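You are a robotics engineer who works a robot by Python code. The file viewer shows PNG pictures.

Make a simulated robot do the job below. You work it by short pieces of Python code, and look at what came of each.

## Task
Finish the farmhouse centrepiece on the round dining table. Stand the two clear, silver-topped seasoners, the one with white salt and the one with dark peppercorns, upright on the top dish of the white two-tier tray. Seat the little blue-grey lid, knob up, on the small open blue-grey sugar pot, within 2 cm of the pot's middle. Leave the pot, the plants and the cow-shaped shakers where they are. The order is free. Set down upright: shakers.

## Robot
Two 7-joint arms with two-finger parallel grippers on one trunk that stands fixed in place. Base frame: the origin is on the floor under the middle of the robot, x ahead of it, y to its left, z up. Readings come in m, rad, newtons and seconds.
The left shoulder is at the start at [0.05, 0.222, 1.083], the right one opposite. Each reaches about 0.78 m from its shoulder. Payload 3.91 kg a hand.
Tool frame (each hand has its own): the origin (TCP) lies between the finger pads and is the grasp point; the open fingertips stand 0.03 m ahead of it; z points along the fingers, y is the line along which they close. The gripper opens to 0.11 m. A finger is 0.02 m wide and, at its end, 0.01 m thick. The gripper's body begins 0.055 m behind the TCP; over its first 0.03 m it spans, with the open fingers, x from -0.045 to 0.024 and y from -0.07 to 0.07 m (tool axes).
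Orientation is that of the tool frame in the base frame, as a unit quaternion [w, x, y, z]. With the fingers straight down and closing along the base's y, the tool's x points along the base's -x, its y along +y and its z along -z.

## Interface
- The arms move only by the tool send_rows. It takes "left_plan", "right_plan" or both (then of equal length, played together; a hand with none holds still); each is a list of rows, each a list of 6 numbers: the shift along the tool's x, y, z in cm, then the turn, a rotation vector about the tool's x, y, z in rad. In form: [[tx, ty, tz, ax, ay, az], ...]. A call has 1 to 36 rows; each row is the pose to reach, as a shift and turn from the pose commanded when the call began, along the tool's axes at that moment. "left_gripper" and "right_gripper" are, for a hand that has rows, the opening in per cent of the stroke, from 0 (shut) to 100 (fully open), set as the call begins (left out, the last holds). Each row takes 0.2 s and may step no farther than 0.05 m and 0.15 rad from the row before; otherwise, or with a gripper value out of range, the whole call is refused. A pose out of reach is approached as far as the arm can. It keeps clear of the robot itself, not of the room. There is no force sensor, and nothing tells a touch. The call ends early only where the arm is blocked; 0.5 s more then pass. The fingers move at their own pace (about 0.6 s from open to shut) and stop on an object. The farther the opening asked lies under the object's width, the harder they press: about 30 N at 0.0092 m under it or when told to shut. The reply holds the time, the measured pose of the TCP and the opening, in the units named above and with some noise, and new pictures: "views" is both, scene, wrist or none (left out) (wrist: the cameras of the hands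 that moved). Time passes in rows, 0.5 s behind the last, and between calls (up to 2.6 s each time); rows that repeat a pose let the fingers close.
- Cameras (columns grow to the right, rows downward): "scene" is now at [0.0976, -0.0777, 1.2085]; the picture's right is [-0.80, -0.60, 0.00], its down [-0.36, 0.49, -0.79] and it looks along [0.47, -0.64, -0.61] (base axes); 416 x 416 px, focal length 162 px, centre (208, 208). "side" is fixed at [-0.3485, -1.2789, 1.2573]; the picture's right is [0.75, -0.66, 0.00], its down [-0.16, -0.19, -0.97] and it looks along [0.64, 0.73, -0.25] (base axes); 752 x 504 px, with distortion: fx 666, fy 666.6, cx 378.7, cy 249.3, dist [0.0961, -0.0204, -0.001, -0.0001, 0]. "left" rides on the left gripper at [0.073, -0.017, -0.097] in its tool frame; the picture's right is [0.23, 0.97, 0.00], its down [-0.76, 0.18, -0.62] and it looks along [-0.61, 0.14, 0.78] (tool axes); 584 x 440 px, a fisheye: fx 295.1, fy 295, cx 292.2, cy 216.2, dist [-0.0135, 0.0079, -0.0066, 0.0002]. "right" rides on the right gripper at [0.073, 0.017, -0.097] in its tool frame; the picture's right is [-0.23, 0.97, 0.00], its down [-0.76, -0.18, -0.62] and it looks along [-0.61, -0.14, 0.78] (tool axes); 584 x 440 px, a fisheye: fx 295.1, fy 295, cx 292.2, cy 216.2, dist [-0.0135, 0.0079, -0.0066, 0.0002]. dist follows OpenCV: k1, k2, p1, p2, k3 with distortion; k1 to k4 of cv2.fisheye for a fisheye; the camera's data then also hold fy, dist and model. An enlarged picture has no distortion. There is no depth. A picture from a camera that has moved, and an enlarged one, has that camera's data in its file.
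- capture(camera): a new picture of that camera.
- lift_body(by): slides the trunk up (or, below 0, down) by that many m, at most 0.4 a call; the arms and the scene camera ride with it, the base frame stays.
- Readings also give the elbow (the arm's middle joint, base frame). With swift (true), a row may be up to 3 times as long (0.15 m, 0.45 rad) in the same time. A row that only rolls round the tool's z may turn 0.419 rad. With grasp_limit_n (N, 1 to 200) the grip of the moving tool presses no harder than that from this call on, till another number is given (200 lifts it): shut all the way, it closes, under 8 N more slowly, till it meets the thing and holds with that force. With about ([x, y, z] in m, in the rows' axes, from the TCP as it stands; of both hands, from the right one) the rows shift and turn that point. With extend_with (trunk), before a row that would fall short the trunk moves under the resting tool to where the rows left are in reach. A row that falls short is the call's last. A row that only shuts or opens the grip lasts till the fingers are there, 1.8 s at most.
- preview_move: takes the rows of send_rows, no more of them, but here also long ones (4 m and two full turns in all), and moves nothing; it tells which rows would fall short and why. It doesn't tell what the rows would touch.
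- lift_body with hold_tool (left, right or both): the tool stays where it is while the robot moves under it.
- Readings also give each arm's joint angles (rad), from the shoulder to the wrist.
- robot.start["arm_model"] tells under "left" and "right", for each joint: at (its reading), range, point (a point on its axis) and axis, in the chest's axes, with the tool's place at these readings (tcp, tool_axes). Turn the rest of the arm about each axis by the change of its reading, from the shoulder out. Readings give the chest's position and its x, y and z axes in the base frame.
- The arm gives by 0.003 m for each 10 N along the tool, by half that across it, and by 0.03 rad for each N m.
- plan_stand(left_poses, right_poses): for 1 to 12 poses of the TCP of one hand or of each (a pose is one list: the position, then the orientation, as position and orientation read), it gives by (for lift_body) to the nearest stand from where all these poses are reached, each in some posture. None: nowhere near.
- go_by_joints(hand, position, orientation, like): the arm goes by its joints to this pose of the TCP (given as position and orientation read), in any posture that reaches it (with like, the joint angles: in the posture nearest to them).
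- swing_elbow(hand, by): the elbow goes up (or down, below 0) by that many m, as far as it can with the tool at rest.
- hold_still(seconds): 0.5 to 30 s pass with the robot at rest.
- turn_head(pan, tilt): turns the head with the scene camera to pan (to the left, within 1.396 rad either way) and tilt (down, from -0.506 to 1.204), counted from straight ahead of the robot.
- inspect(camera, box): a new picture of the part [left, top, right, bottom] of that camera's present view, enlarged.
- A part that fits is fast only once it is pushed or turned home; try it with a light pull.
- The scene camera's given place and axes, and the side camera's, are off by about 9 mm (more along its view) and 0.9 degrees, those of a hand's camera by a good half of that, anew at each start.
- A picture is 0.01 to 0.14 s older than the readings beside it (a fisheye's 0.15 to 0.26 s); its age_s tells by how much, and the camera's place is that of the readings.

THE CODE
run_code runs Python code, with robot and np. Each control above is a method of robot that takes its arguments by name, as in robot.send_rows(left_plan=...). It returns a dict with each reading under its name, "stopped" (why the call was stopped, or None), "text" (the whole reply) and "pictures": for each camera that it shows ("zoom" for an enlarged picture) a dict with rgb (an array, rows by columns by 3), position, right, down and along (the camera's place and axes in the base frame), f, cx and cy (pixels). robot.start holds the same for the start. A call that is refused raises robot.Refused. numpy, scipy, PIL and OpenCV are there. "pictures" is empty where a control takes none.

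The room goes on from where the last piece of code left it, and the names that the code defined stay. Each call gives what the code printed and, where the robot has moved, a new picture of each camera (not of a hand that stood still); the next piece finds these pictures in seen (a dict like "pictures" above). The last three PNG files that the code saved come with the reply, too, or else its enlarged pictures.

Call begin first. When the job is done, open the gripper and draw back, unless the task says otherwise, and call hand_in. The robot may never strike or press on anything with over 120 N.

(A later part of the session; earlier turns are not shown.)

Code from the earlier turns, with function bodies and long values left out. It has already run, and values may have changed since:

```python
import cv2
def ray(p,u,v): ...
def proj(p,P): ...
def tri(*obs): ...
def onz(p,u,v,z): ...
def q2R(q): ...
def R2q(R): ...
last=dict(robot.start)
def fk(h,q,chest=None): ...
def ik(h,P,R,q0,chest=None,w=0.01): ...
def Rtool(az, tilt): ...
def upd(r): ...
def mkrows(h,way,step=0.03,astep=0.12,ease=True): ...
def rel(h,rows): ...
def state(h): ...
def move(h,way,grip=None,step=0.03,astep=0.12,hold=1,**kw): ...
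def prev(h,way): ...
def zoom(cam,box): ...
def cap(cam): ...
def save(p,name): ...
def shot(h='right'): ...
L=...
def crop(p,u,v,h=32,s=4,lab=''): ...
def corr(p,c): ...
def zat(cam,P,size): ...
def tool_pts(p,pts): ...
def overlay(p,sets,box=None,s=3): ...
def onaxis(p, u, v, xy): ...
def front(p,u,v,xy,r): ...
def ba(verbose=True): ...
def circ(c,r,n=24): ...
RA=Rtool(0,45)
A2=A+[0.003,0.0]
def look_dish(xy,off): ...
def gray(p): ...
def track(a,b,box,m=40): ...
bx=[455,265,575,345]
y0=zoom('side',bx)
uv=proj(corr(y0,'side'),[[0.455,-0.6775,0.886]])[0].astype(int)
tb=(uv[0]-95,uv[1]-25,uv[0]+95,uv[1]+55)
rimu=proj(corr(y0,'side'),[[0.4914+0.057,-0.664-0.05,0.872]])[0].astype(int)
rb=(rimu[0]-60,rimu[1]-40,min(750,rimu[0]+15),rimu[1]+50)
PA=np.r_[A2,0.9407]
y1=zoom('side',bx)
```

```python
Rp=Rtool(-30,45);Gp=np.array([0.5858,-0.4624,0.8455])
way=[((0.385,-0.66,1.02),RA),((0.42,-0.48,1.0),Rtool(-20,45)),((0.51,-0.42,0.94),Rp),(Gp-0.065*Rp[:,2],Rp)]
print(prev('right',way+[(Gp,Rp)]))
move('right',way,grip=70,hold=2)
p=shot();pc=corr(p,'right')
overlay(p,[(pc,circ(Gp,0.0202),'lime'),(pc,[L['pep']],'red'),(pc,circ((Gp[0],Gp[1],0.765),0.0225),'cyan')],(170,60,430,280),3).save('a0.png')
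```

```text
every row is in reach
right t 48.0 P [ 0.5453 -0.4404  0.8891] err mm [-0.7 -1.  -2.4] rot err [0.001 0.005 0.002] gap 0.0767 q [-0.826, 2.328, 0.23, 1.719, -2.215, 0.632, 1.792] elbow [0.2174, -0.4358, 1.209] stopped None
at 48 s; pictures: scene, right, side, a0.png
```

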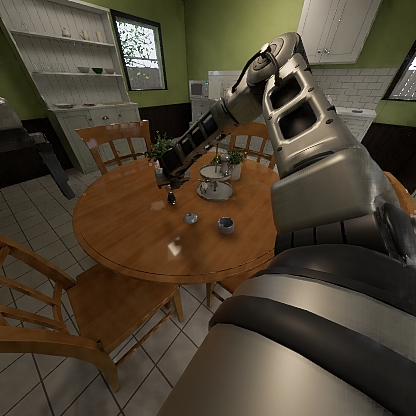

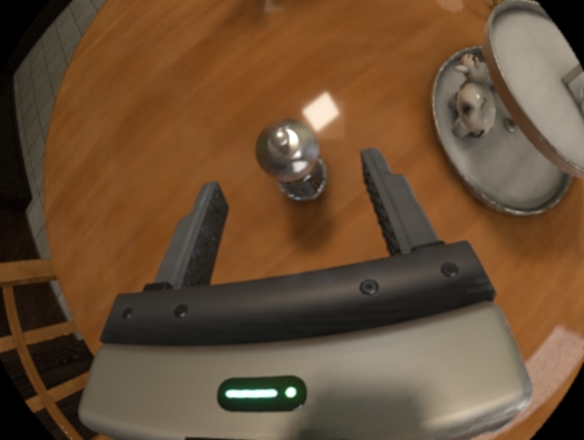

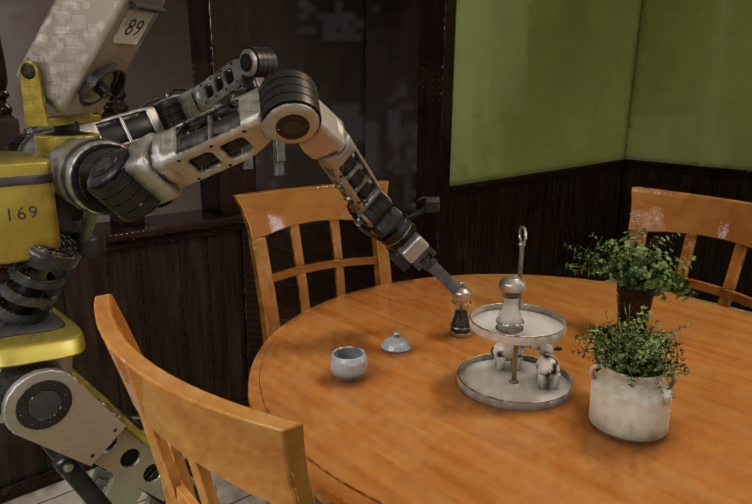

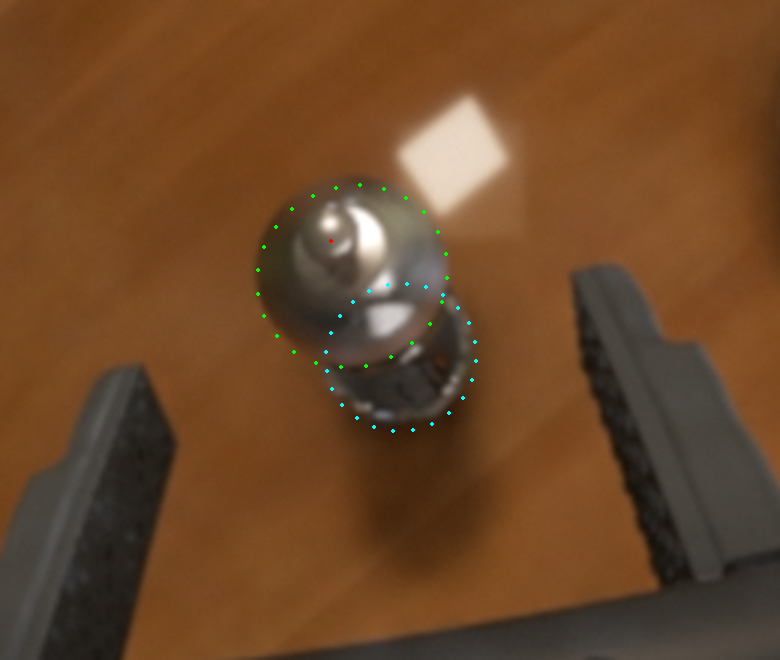

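```python
Gp=np.array([0.5868,-0.4622,0.846])
move('right',[(Gp,Rp)],step=0.015,hold=2)
p=shot();pc=corr(p,'right')
overlay(p,[(pc,circ(Gp,0.0202),'lime')],(170,100,430,320),3).save('a0.png')
y=zat('side',(0.58,-0.46,0.82),0.17);overlay(y,[(y,[Gp],'red')],s=1).save('a1.png')
```

```text
right t 50.0 P [ 0.5858 -0.4629  0.8447] err mm [-1.  -0.7 -1.3] rot err [0.001 0.005 0.002] gap 0.0767 q [-1.077, 2.403, 0.29, 1.442, -2.189, 0.489, 1.792] elbow [0.2561, -0.4184, 1.1755] stopped None
at 50 s; pictures: scene, right, side, a0.png, a1.png
```

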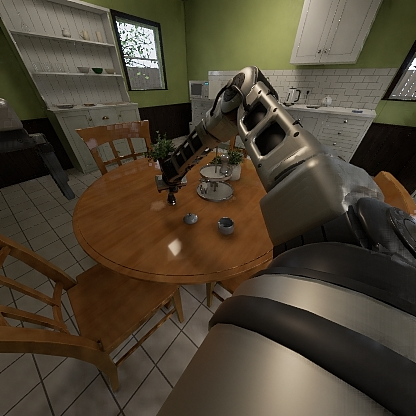

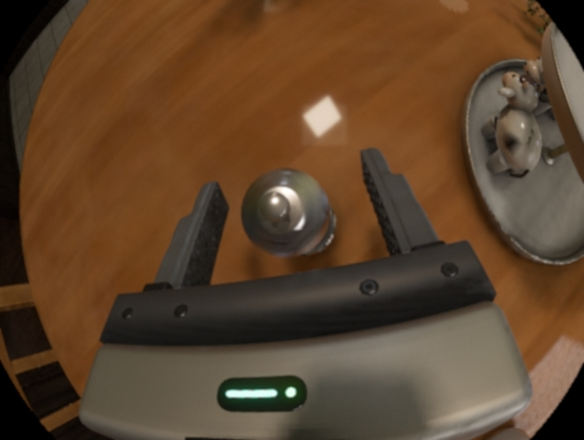

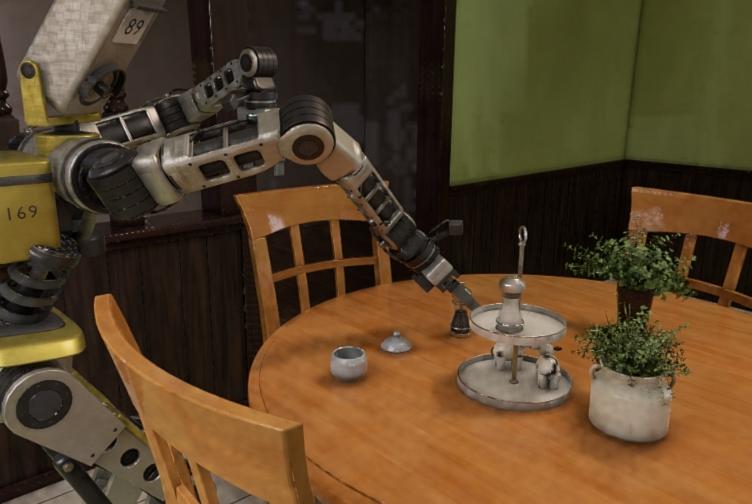

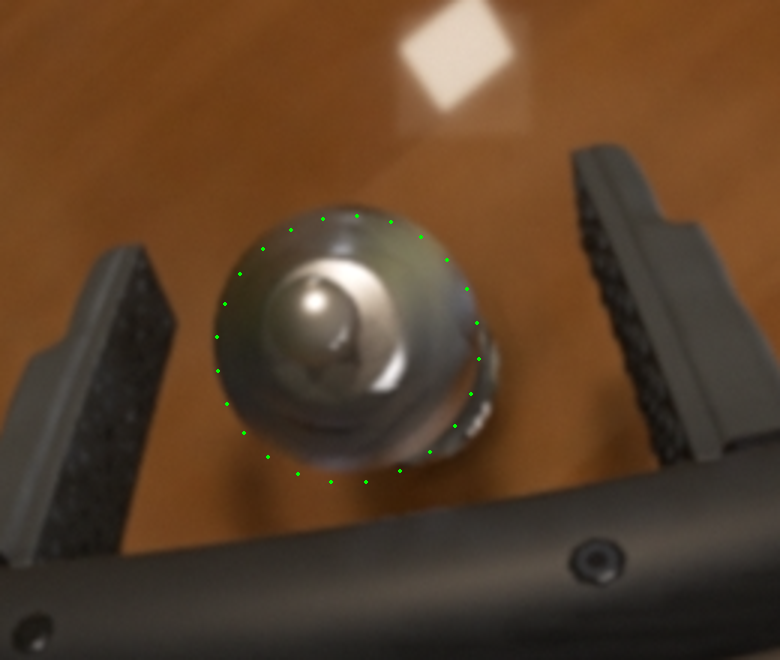

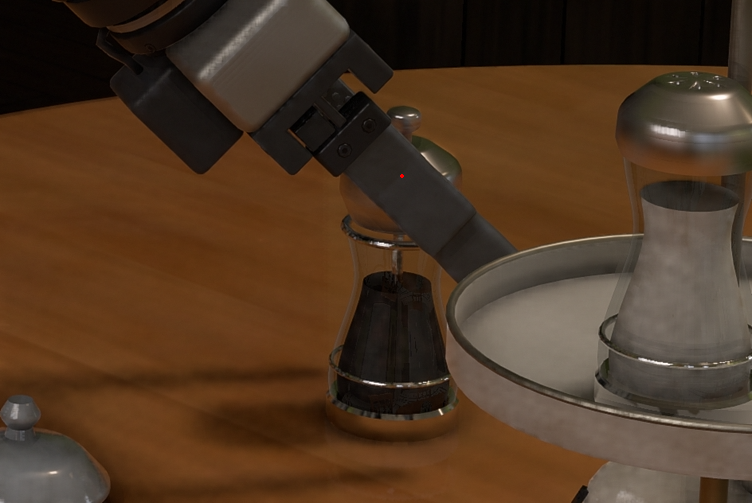

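```python
Gp=Gp+0.002*np.array([.866,-.5,0])+0.0011*np.array([.5,.866,0])
move('right',[(Gp,Rp)],hold=1)
move('right',[(Gp,Rp)],grip=0,hold=6,grasp_limit_n=20)
p=shot();save(p,'a0.png');zp_grasp=last['right_position'][2]
move('right',[(Gp+[0,0,0.03],Rp)],step=0.01,hold=2)
y=zat('side',(0.58,-0.46,0.84),0.19);overlay(y,[(y,circ((Gp[0],Gp[1],0.7615+0.03),0.0225),'cyan')],s=1).save('a1.png')
```

```text
right t 50.5 P [ 0.5885 -0.4616  0.844 ] err mm [-0.6  0.6 -2. ] rot err [-0.001  0.007  0.002] gap 0.0767 q [-1.082, 2.412, 0.291, 1.431, -2.178, 0.485, 1.785] elbow [0.259, -0.4147, 1.1731] stopped None
right t 53.5 P [ 0.5885 -0.4619  0.8438] err mm [-0.6  0.3 -2.2] rot err [ 0.     0.005 -0.003] gap 0.0392 q [-1.084, 2.412, 0.293, 1.429, -2.176, 0.49, 1.787] elbow [0.2581, -0.4146, 1.1734] stopped None
right t 55.2 P [ 0.5885 -0.4627  0.8736] err mm [-0.6 -0.5 -2.4] rot err [ 0.     0.005 -0.003] gap 0.0392 q [-1.0, 2.388, 0.305, 1.463, -2.075, 0.529, 1.656] elbow [0.2468, -0.4205, 1.1869] stopped None
at 55 s; pictures: scene, right, side, a0.png, a1.png
```

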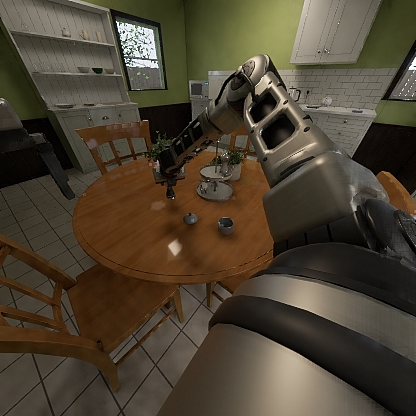

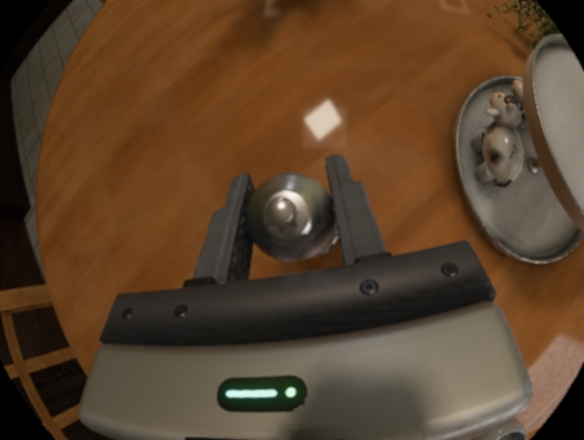

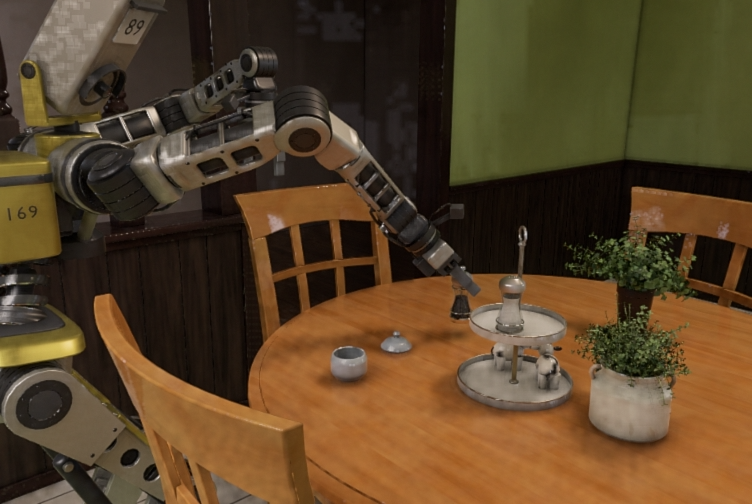

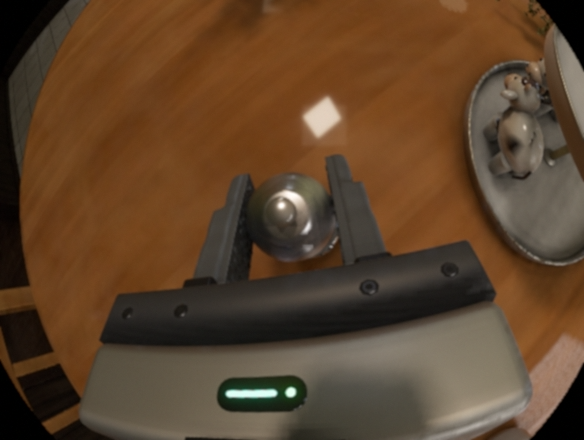

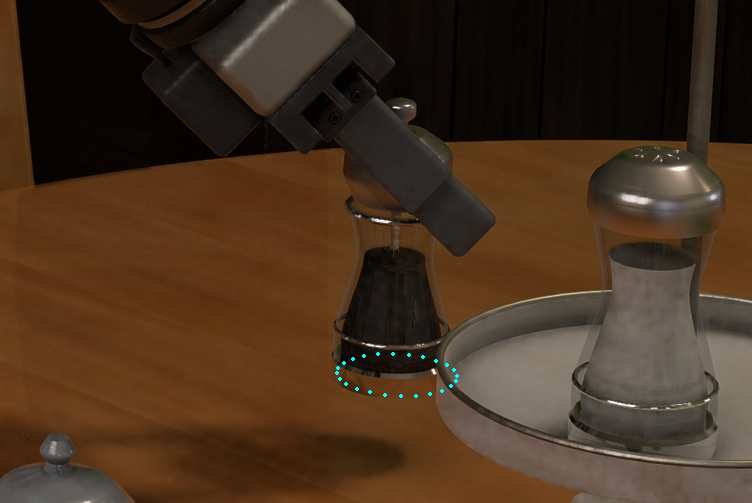

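```python
post=np.array([0.4925,-0.6645]);B=post+0.04*np.array([np.cos(np.radians(58)),np.sin(np.radians(58))]);RB=Rtool(-112,45)
way=[((0.57,-0.46,0.99),Rp),((0.535,-0.56,0.995),RB),(np.r_[B,0.982],RB)]
t=prev('right',way+[(np.r_[B,0.945],RB),(np.r_[B,0.95]-0.08*RB[:,2],RB)]);print(t)
assert 'every row' in t
move('right',way,step=0.02,astep=0.09,hold=3)
p=shot();pc=corr(p,'right')
overlay(p,[(pc,circ((*post,0.8735),0.076,48),'lime'),(pc,[L['post'],L['ring']],'red'),(pc,circ((*B,0.864),0.0225),'cyan')],(150,20,450,300),3).save('a0.png')
y=zat('side',(0.5,-0.65,0.92),0.2);overlay(y,[(y,circ((*B,0.864),0.0225),'cyan'),(y,circ((*B,last['right_position'][2]-0.084),0.0225),'yellow')],s=1).save('a1.png')
y=zat('scene',(0.5,-0.65,0.92),0.22);overlay(y,[(y,circ((*B,0.864),0.0225),'cyan'),(y,circ((*B,last['right_position'][2]-0.084),0.0225),'yellow')],s=2).save('a2.png')
```

```text
right hand would fall short: row 2, 3, 4, 5 (row 2: joint 1, 2 at its end (1 is at the shoulder); short by 0.008 m and 0.122 rad; another posture of the arm reaches the last pose; with extend_with the robot looks for a place from which the rows are in reach)
Traceback (most recent call last):
  File "code22", line 4, in <module>
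    assert 'every row' in t
           ^^^^^^^^^^^^^^^^
AssertionError
at 55 s; pictures: scene, side
```

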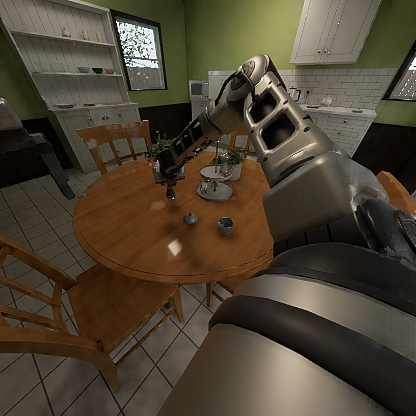

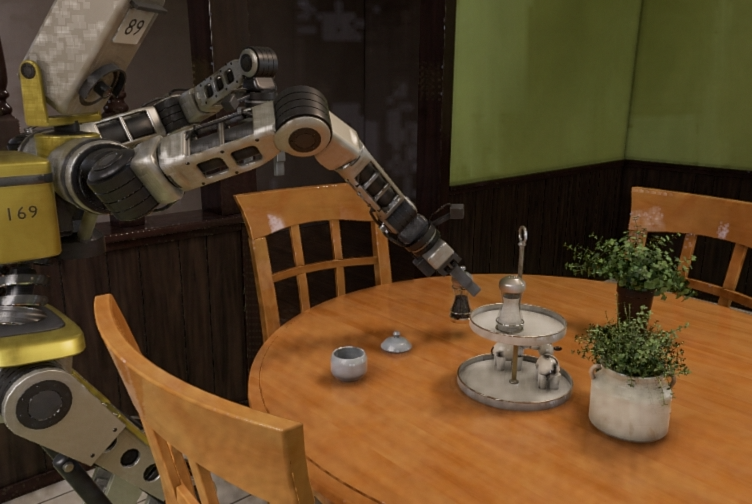

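```python
saltA=np.array([0.455,-0.678])
for az,pa in [(-110,60),(-105,62),(-100,65),(-95,68),(-90,70)]:
    B=post+0.041*np.array([np.cos(np.radians(pa)),np.sin(np.radians(pa))]);RB=Rtool(az,45)
    f=np.array([np.cos(np.radians(az)),np.sin(np.radians(az))]);l=np.array([-f[1],f[0]])
    print(az,pa,'post fwd/lat',((post-B)@f).round(3),((post-B)@l).round(3),'salt',((saltA-B)@f).round(3),((saltA-B)@l).round(3))
    way=[((0.56,-0.47,0.99),Rp),((0.51,-0.585,0.995),Rtool(-85,45)),(np.r_[B,0.982],RB)]
    print('  ',prev('right',way+[(np.r_[B,0.945],RB),(np.r_[B,0.95]-0.07*RB[:,2],RB)]))
    q0=np.array(last['right_joint angles']);print('  ',ik('right',np.r_[B,0.95],RB,q0),ik('right',np.r_[B,0.95]-0.07*RB[:,2],RB,q0))
```

```text
-110 60 post fwd/lat 0.04 -0.007 salt 0.066 -0.038
   right hand would fall short: row 3, 4, 5 (row 3: joint 1, 2 at its end (1 is at the shoulder); short by 0.007 m and 0.07 rad; another posture of the arm reaches the last pose; with extend_with the robot looks for a place from which the rows are in reach)
   (array([-1.132,  2.546,  0.109,  0.757, -1.191,  1.248,  1.807]), np.float64(0.1707)) (array([-1.132,  2.546,  0.445,  0.694, -1.442,  1.5  ,  1.803]), np.float64(0.103))
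-105 62 post fwd/lat 0.04 -0.009 salt 0.063 -0.042
   right hand would fall short: row 4 (row 4: joint 1, 2 at its end (1 is at the shoulder); short by 0.024 m and 0.0 rad; another posture of the arm reaches the last pose; with extend_with the robot looks for a place from which the rows are in reach)
   (array([-1.132,  2.546,  0.104,  0.766, -1.201,  1.212,  1.756]), np.float64(0.0787)) (array([-1.122,  2.521,  0.489,  0.738, -1.504,  1.491,  1.768]), np.float64(0.0002))
-100 65 post fwd/lat 0.04 -0.011 salt 0.059 -0.045
   every row is in reach
   (array([-1.132,  2.471,  0.277,  0.8  , -1.398,  1.239,  1.737]), np.float64(0.0004)) (array([-1.017,  2.478,  0.422,  0.917, -1.524,  1.423,  1.793]), np.float64(0.0001))
-95 68 post fwd/lat 0.039 -0.012 salt 0.056 -0.048
   every row is in reach
   (array([-1.082,  2.378,  0.393,  0.924, -1.585,  1.238,  1.746]), np.float64(0.0001)) (array([-0.927,  2.443,  0.366,  1.06 , -1.556,  1.358,  1.8  ]), np.float64(0.0001))
-90 70 post fwd/lat 0.039 -0.014 salt 0.052 -0.052
   every row is in reach
   (array([-1.015,  2.348,  0.35 ,  1.023, -1.624,  1.175,  1.734]), np.float64(0.0001)) (array([-0.848,  2.41 ,  0.317,  1.177, -1.593,  1.296,  1.792]), np.float64(0.0001))
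at 55 s; pictures: scene, side
```

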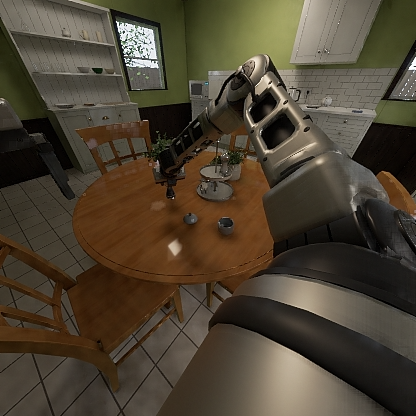

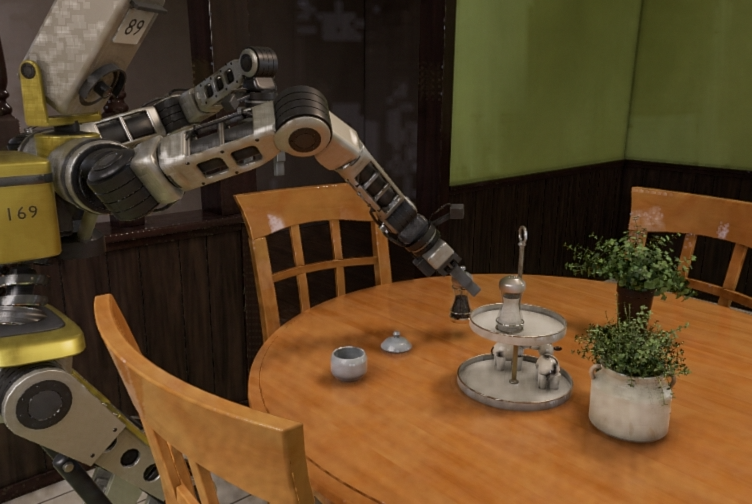

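```python
B=post+0.041*np.array([np.cos(np.radians(66)),np.sin(np.radians(66))]);RB=Rtool(-97,45)
way=[((0.56,-0.47,0.99),Rp),((0.51,-0.575,0.995),Rtool(-85,45)),(np.r_[B,0.984],RB)]
t=prev('right',way+[(np.r_[B,0.945],RB),(np.r_[B,0.95]-0.08*RB[:,2],RB)]);print(t)
assert 'every row' in t
move('right',way,step=0.02,astep=0.09,hold=3)
p=shot();pc=corr(p,'right')
overlay(p,[(pc,circ((*post,0.8735),0.076,48),'lime'),(pc,[L['post'],L['ring']],'red'),(pc,circ((*B,0.864),0.0225),'cyan')],(150,20,450,300),3).save('a0.png')
y=zat('side',(0.5,-0.65,0.92),0.2);overlay(y,[(y,circ((*B,0.864),0.0225),'cyan'),(y,circ((*B,last['right_position'][2]-0.084),0.0225),'yellow')],s=1).save('a1.png')
y=zat('scene',(0.5,-0.65,0.92),0.22);overlay(y,[(y,circ((*B,0.864),0.0225),'cyan'),(y,circ((*B,last['right_position'][2]-0.084),0.0225),'yellow')],s=2).save('a2.png')
```

```text
every row is in reach
right t 61.1 P [ 0.5083 -0.6261  0.9828] err mm [-0.9  0.9 -1.2] rot err [ 0.002  0.003 -0.   ] gap 0.0392 q [-1.037, 2.428, 0.333, 0.862, -1.491, 1.283, 1.688] elbow [0.2549, -0.4083, 1.1861] stopped None
at 61 s; pictures: scene, right, side, a0.png, a1.png, a2.png
```

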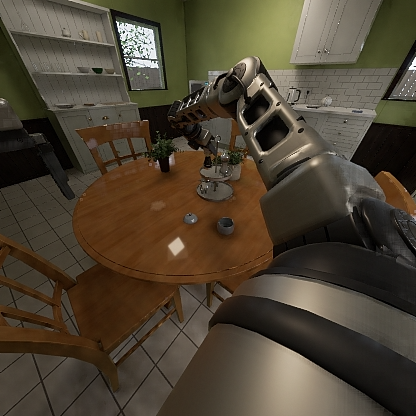

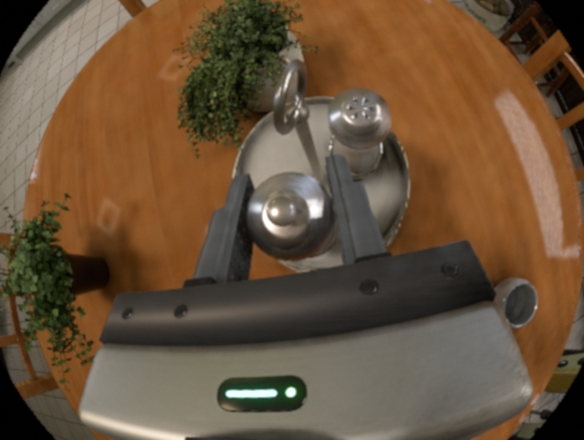

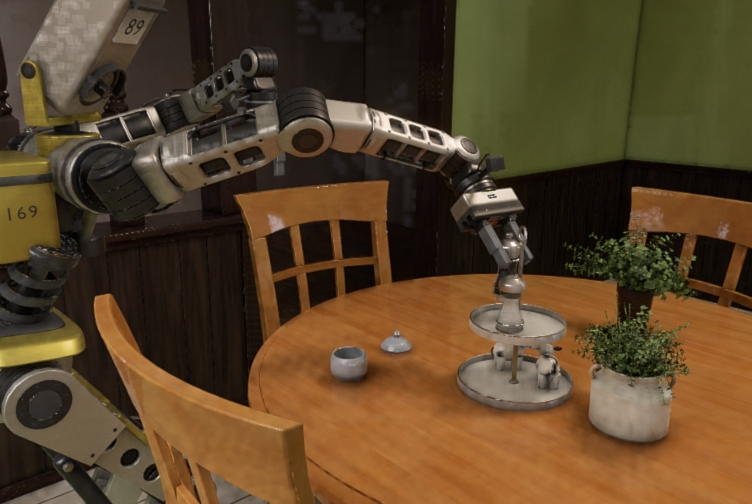

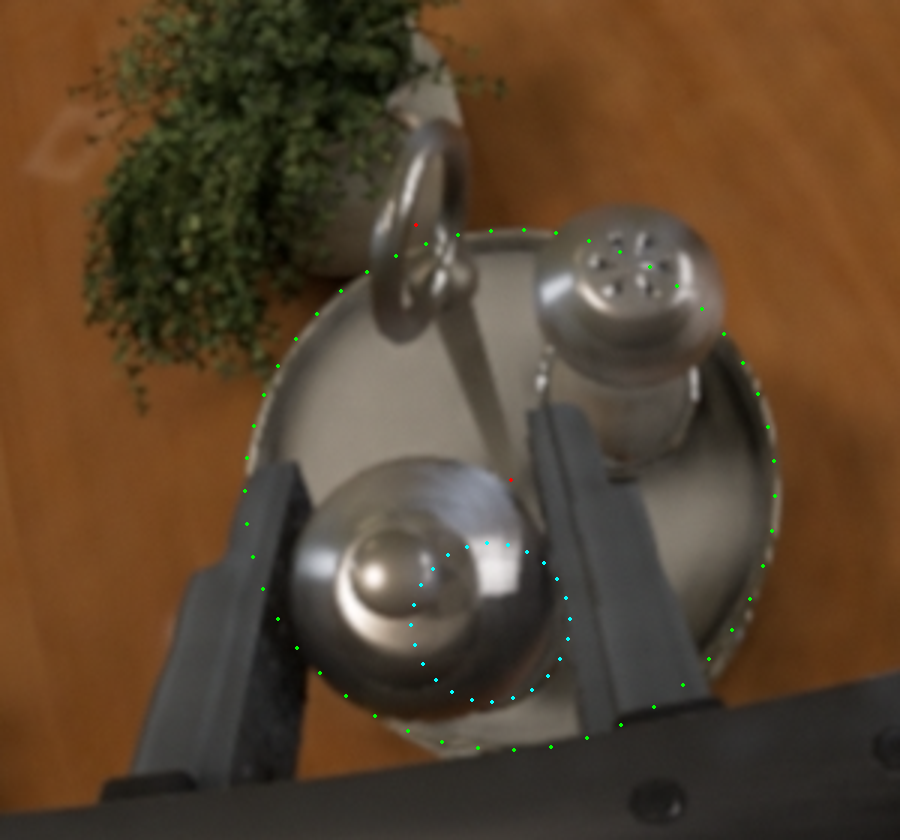

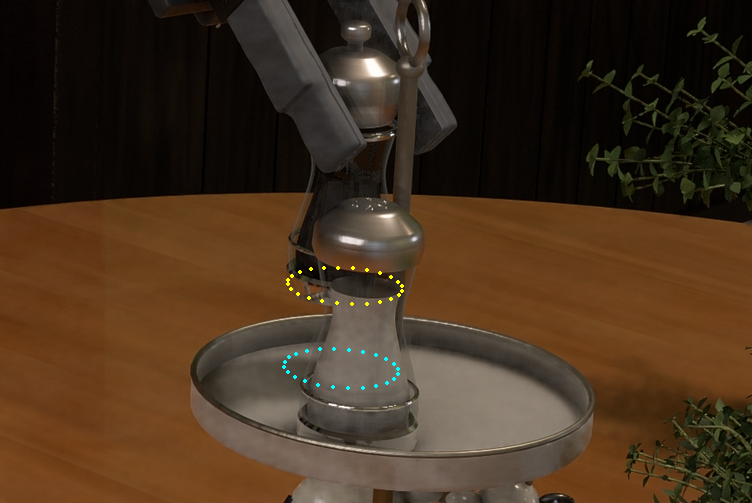

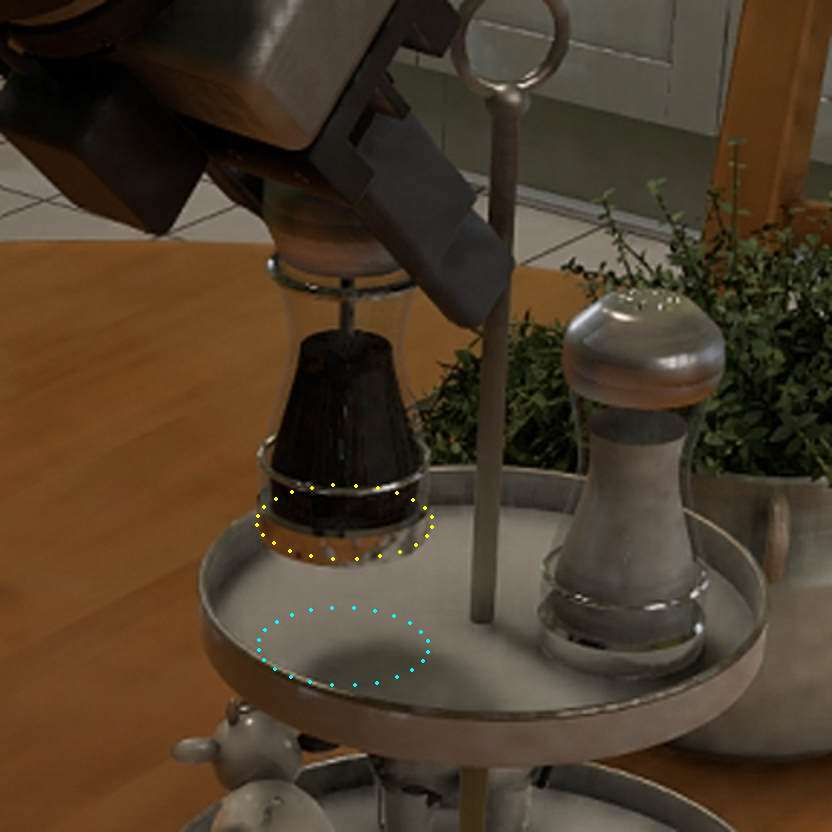

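```python
move('right',[(np.r_[B,0.956],RB)],step=0.008,hold=2)
bs=[196,146,236,186];s0=zoom('scene',bs);y0=zoom('side',bx)
uv=proj(corr(s0,'scene'),[[*B,0.895]])[0].astype(int);tbs=(uv[0]-45,uv[1]-30,uv[0]+45,uv[1]+35);print(uv,s0['f'])
uv=proj(corr(y0,'side'),[[*B,0.93]])[0].astype(int);print(uv)
save(s0,'a0.png');save(y0,'a1.png');shot();
```

```text
right t 62.8 P [ 0.5084 -0.6278  0.9548] err mm [-0.8 -0.8 -1.2] rot err [ 0.     0.004 -0.002] gap 0.0392 q [-1.087, 2.426, 0.326, 0.871, -1.491, 1.239, 1.731] elbow [0.2592, -0.4131, 1.1717] stopped None
[123 227] 1686.0
[329  82]
at 63 s; pictures: scene, right, side, a0.png, a1.png
```

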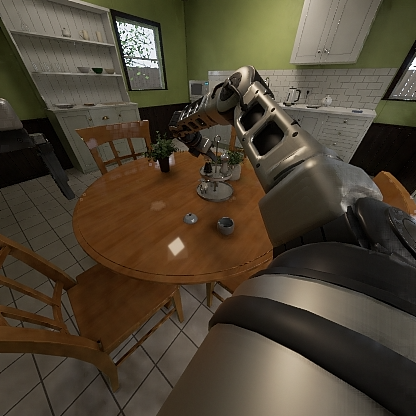

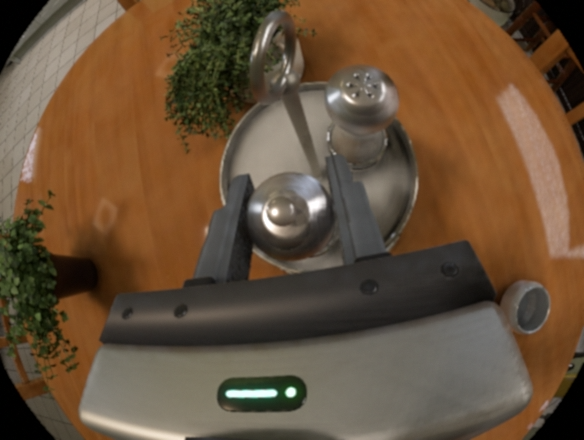

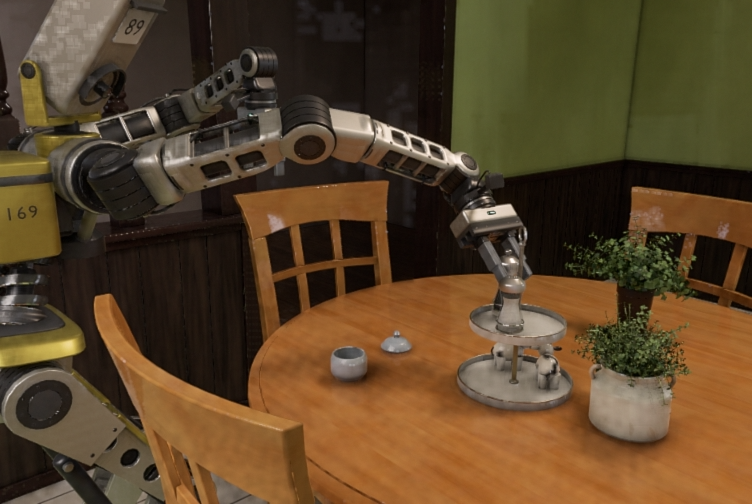

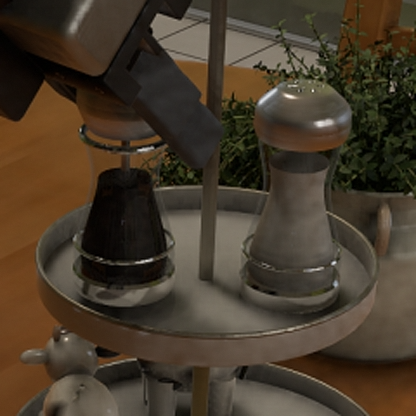

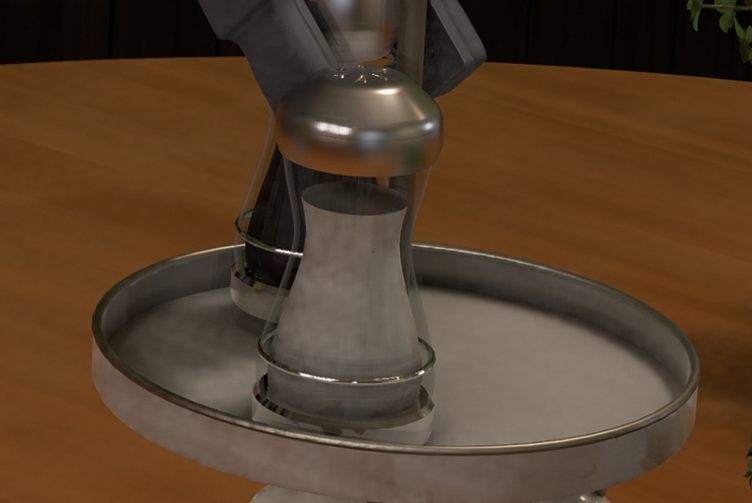

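```python
tbs=(85,200,170,275);prevd=0
for z in(0.953,0.9515,0.950,0.9485,0.947):
    move('right',[(np.r_[B,z],RB)],hold=2);y1=zoom('side',bx);s1=zoom('scene',bs)
    a=track(s0,s1,tbs);b=track(s0,s1,(245,230,345,300));c=track(y0,y1,(232,200,275,240))
    print(z,'pep scene',a,'salt scene',b,'pep side',c,'tray',track(y0,y1,rb))
    d=a[1]-b[1]
    if d-prevd<1.0:break
    prevd=d
save(s1,'a0.png');save(y1,'a1.png')
```

```text
right t 63.5 P [ 0.509  -0.6285  0.9519] err mm [-0.2 -1.5 -1.1] rot err [ 0.002  0.002 -0.001] gap 0.0392 q [-1.093, 2.426, 0.326, 0.869, -1.491, 1.234, 1.735] elbow [0.2623, -0.4119, 1.1712] stopped None
0.953 pep scene (-0.3, 4.9, 0.93) salt scene (0.1, -0.1, 0.95) pep side (1.3, 5.3, 0.92) tray (-0.0, 0.0, 1.0)
right t 64.2 P [ 0.5078 -0.6273  0.9515] err mm [-1.4 -0.3  0. ] rot err [0.001 0.002 0.001] gap 0.0392 q [-1.093, 2.424, 0.325, 0.878, -1.492, 1.232, 1.742] elbow [0.2623, -0.4119, 1.1712] stopped None
0.9515 pep scene (-0.4, 8.9, 0.93) salt scene (-0.0, 0.0, 0.99) pep side (7.1, -16.9, 0.91) tray (-0.0, 0.0, 0.99)
right t 64.9 P [ 0.5091 -0.6266  0.9495] err mm [-0.1  0.4 -0.5] rot err [ 0.     0.004 -0.002] gap 0.0392 q [-1.105, 2.428, 0.328, 0.862, -1.487, 1.23, 1.737] elbow [0.2653, -0.4112, 1.1699] stopped None
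0.95 pep scene (-2.1, 11.7, 0.9) salt scene (0.1, -0.0, 0.95) pep side (8.9, -3.8, 0.91) tray (-0.0, 0.0, 0.99)
right t 65.6 P [ 0.5094 -0.6265  0.9481] err mm [ 0.2  0.5 -0.4] rot err [ 0.002  0.001 -0.004] gap 0.0392 q [-1.101, 2.426, 0.326, 0.873, -1.489, 1.227, 1.744] elbow [0.2632, -0.4102, 1.1705] stopped None
0.9485 pep scene (-2.7, 14.0, 0.93) salt scene (-0.0, 0.4, 0.92) pep side (5.9, -3.9, 0.91) tray (-0.0, -0.0, 1.0)
right t 66.3 P [ 0.5094 -0.6264  0.9481] err mm [0.2 0.6 1.1] rot err [ 0.     0.003 -0.005] gap 0.0392 q [-1.103, 2.428, 0.326, 0.869, -1.489, 1.229, 1.742] elbow [0.263, -0.4094, 1.1708] stopped None
0.947 pep scene (-2.9, 14.6, 0.91) salt scene (-0.3, 0.8, 0.92) pep side (3.9, 0.8, 0.91) tray (-0.0, -0.1, 1.0)
at 66 s; pictures: scene, right, side, a0.png, a1.png
```

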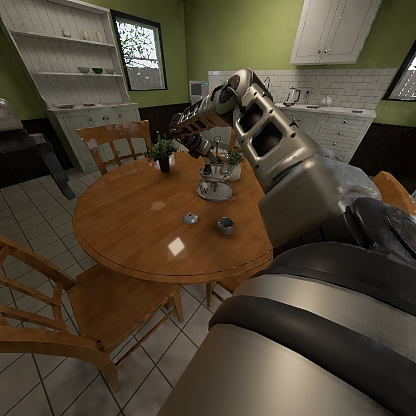

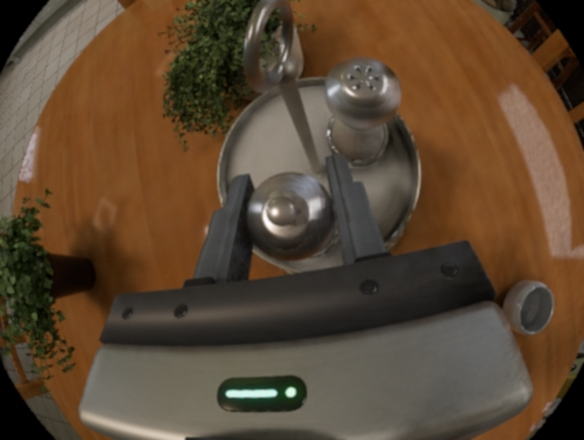

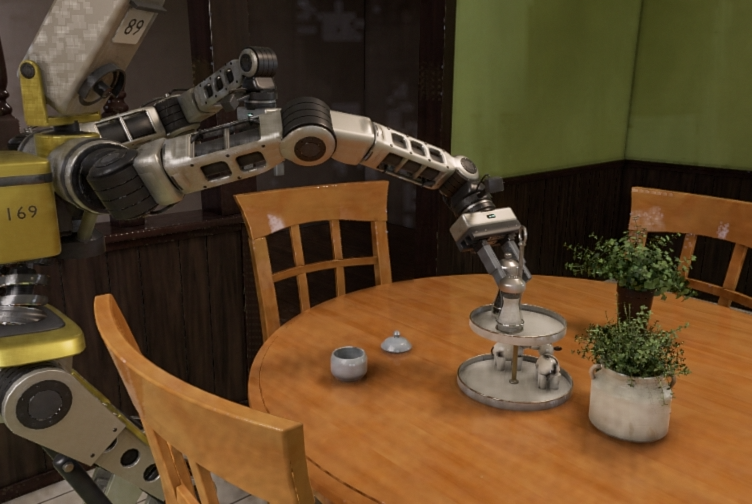

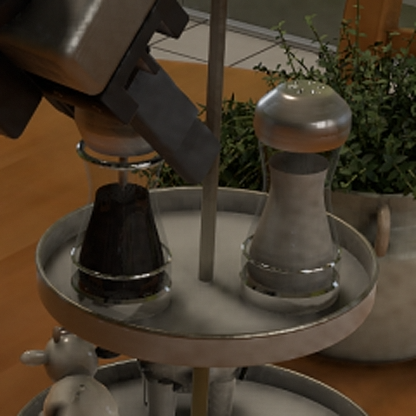

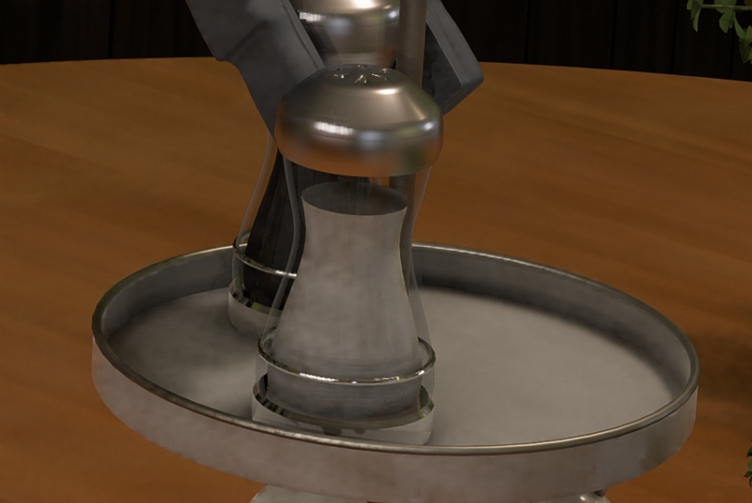

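```python
PB=np.r_[B,0.9482]
move('right',[(PB,RB)],hold=0)
move('right',[(PB,RB)],grip=50,hold=5)
assert last['right_finger_gap']>0.05
s1=zoom('scene',bs);print(track(s0,s1,tbs),track(s0,s1,(245,230,345,300)))
move('right',[(PB-0.08*RB[:,2],RB)],step=0.012,hold=2)
s1=zoom('scene',bs);print(track(s0,s1,tbs),track(s0,s1,(245,230,345,300)));save(s1,'a0.png');shot();
```

```text
right t 66.6 P [ 0.5094 -0.6264  0.9481] err mm [ 0.2  0.6 -0.1] rot err [ 0.     0.003 -0.005] gap 0.0392 q [-1.103, 2.428, 0.326, 0.869, -1.489, 1.229, 1.744] elbow [0.263, -0.4094, 1.1708] stopped None
right t 68.2 P [ 0.5083 -0.6283  0.9463] err mm [-0.9 -1.3 -1.9] rot err [ 0.     0.001 -0.001] gap 0.0556 q [-1.107, 2.426, 0.326, 0.867, -1.489, 1.223, 1.744] elbow [0.2619, -0.4139, 1.1671] stopped None
(-2.7, 14.0, 0.92) (-0.2, 0.2, 0.95)
right t 70.5 P [ 0.5159 -0.5696  1.0023] err mm [-0.2  1.3 -2.5] rot err [ 0.     0.003 -0.005] gap 0.0556 q [-0.953, 2.466, 0.391, 1.019, -1.538, 1.4, 1.81] elbow [0.2562, -0.4016, 1.2057] stopped None
(-2.4, 15.2, 0.9) (0.0, 1.5, 0.93)
at 71 s; pictures: scene, right, side, a0.png
```

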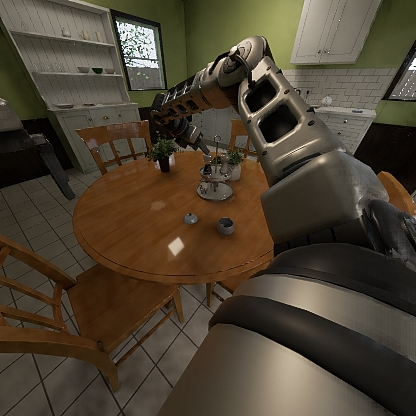

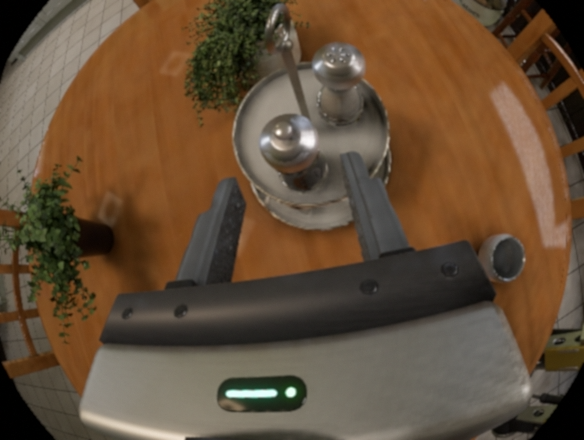

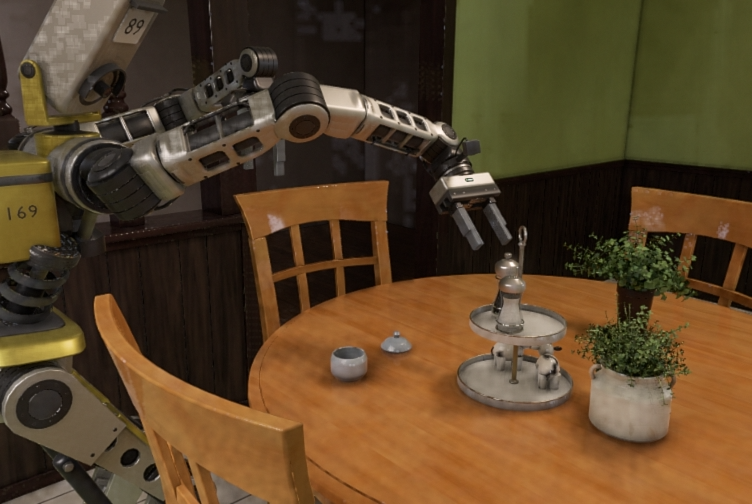

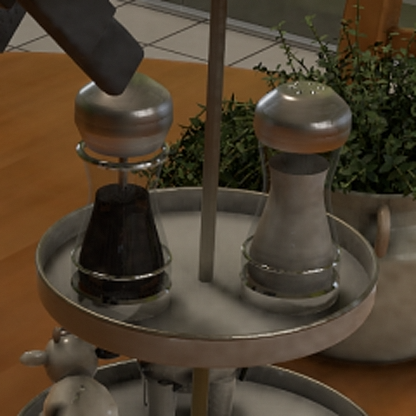

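```python
Rl=Rtool(47,0);Gl=np.array([0.4445,-0.4293,0.814])
way=[((0.49,-0.48,1.02),Rtool(-60,30)),((0.4445,-0.4293,0.96),Rtool(0,0)),(Gl+[0,0,0.04],Rl)]
t=prev('right',way+[(Gl,Rl),((0.38,-0.45,0.9),Rl),((0.302,-0.465,0.9),Rl),((0.302,-0.465,0.85),Rl)]);print(t)
assert 'every row' in t
move('right',way,grip=35,hold=3)
p=shot();pc=corr(p,'right')
overlay(p,[(pc,circ((*Gl[:2],0.7655),0.029,32),'lime'),(pc,circ((*Gl[:2],0.7895),0.0065,12),'red')],(190,60,390,240),4).save('a0.png')
y=zat('side',(0.444,-0.429,0.81),0.13);overlay(y,[(y,[(*Gl[:2],z) for z in(0.7895,0.824,0.854)],'red')],s=1).save('a1.png')
y=zat('scene',(0.444,-0.429,0.81),0.16);overlay(y,[(y,[(*Gl[:2],z) for z in(0.7895,0.824,0.854)],'red')],s=2).save('a2.png')
```

```text
every row is in reach
right t 77.0 P [ 0.4443 -0.4287  0.8531] err mm [-0.2  0.6 -0.9] rot err [-0.003  0.003 -0.006] gap 0.0386 q [-0.96, 2.079, 0.55, 1.541, -1.241, 1.131, -0.557] elbow [0.1861, -0.4763, 1.1578] stopped None
at 77 s; pictures: scene, right, side, a0.png, a1.png, a2.png
```

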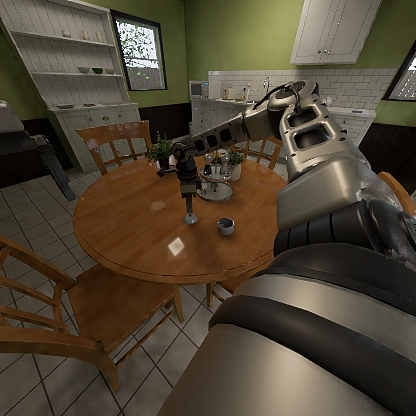

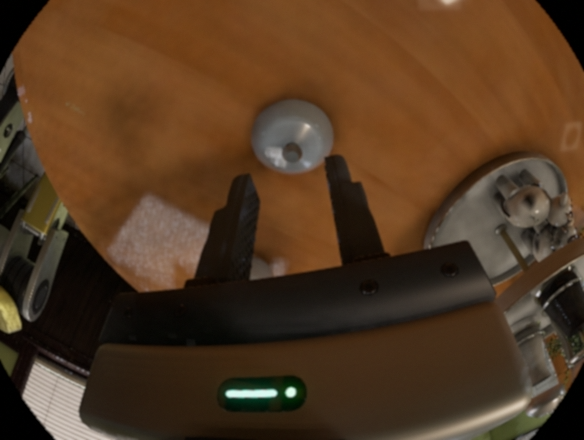

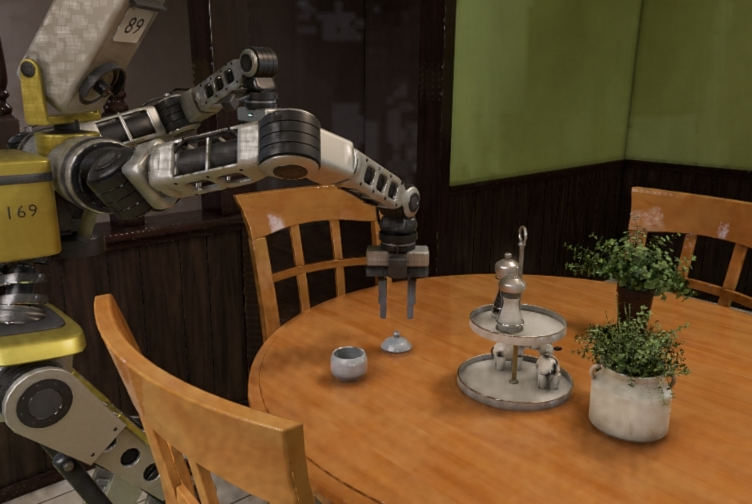

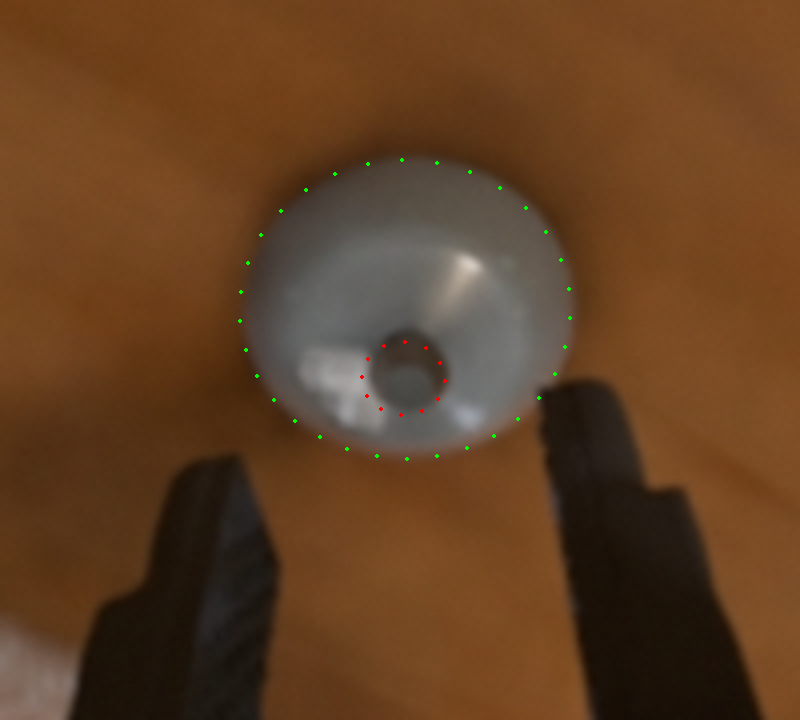

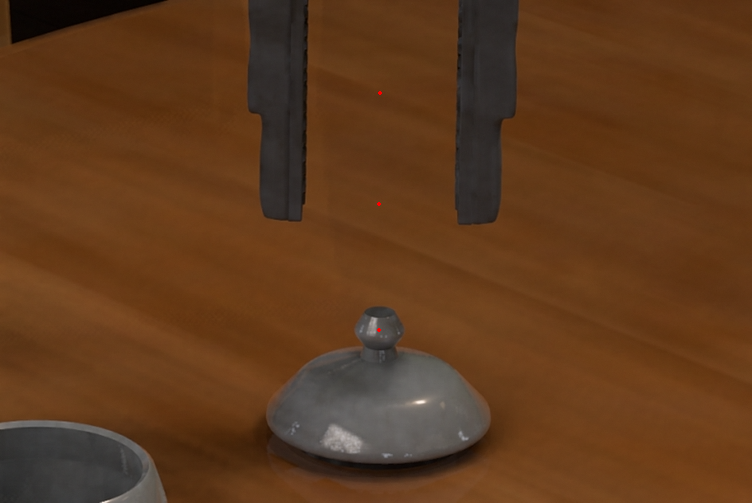

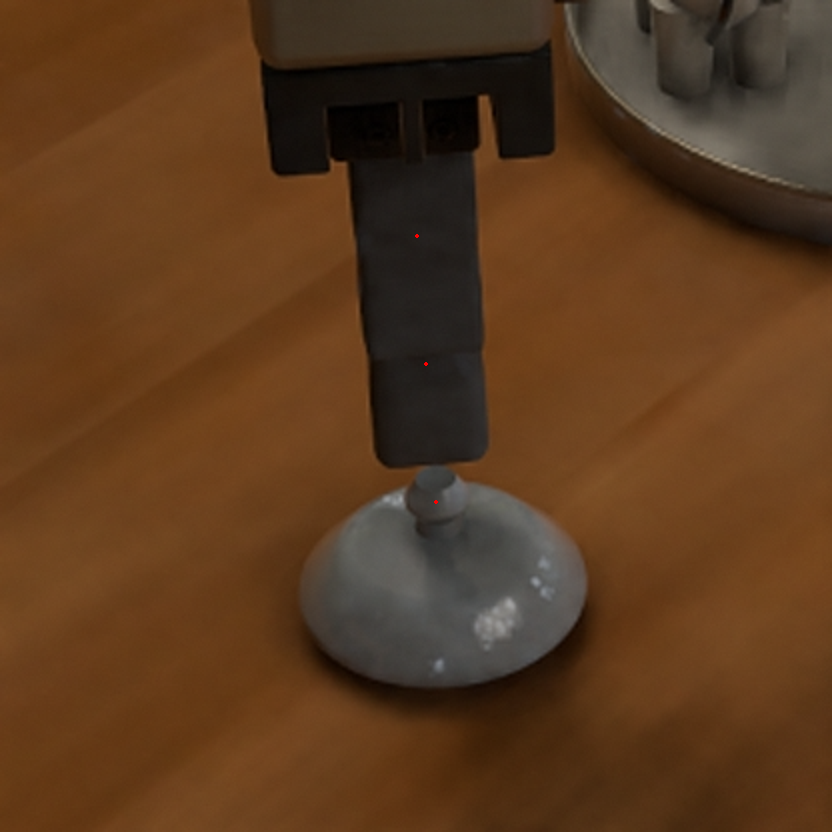

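```python
Gl=np.array([0.4447,-0.4291,0.8148])
move('right',[(Gl,Rl)],grip=24,step=0.008,hold=3)
p=shot();overlay(p,[],(190,90,390,270),4).save('a0.png')
y=zat('side',(0.444,-0.429,0.79),0.10);overlay(y,[(y,[(*Gl[:2],z) for z in(0.7895,0.7815)],'red')],s=1).save('a1.png')
y=zat('scene',(0.444,-0.429,0.80),0.14);overlay(y,[],s=2).save('a2.png')
```

```text
right t 79.1 P [ 0.4434 -0.4289  0.8119] err mm [-1.3  0.2 -2.9] rot err [-0.002  0.004 -0.001] gap 0.0265 q [-1.023, 2.138, 0.468, 1.515, -1.19, 0.995, -0.583] elbow [0.2, -0.4673, 1.1567] stopped None
at 79 s; pictures: scene, right, side, a0.png, a1.png, a2.png
```

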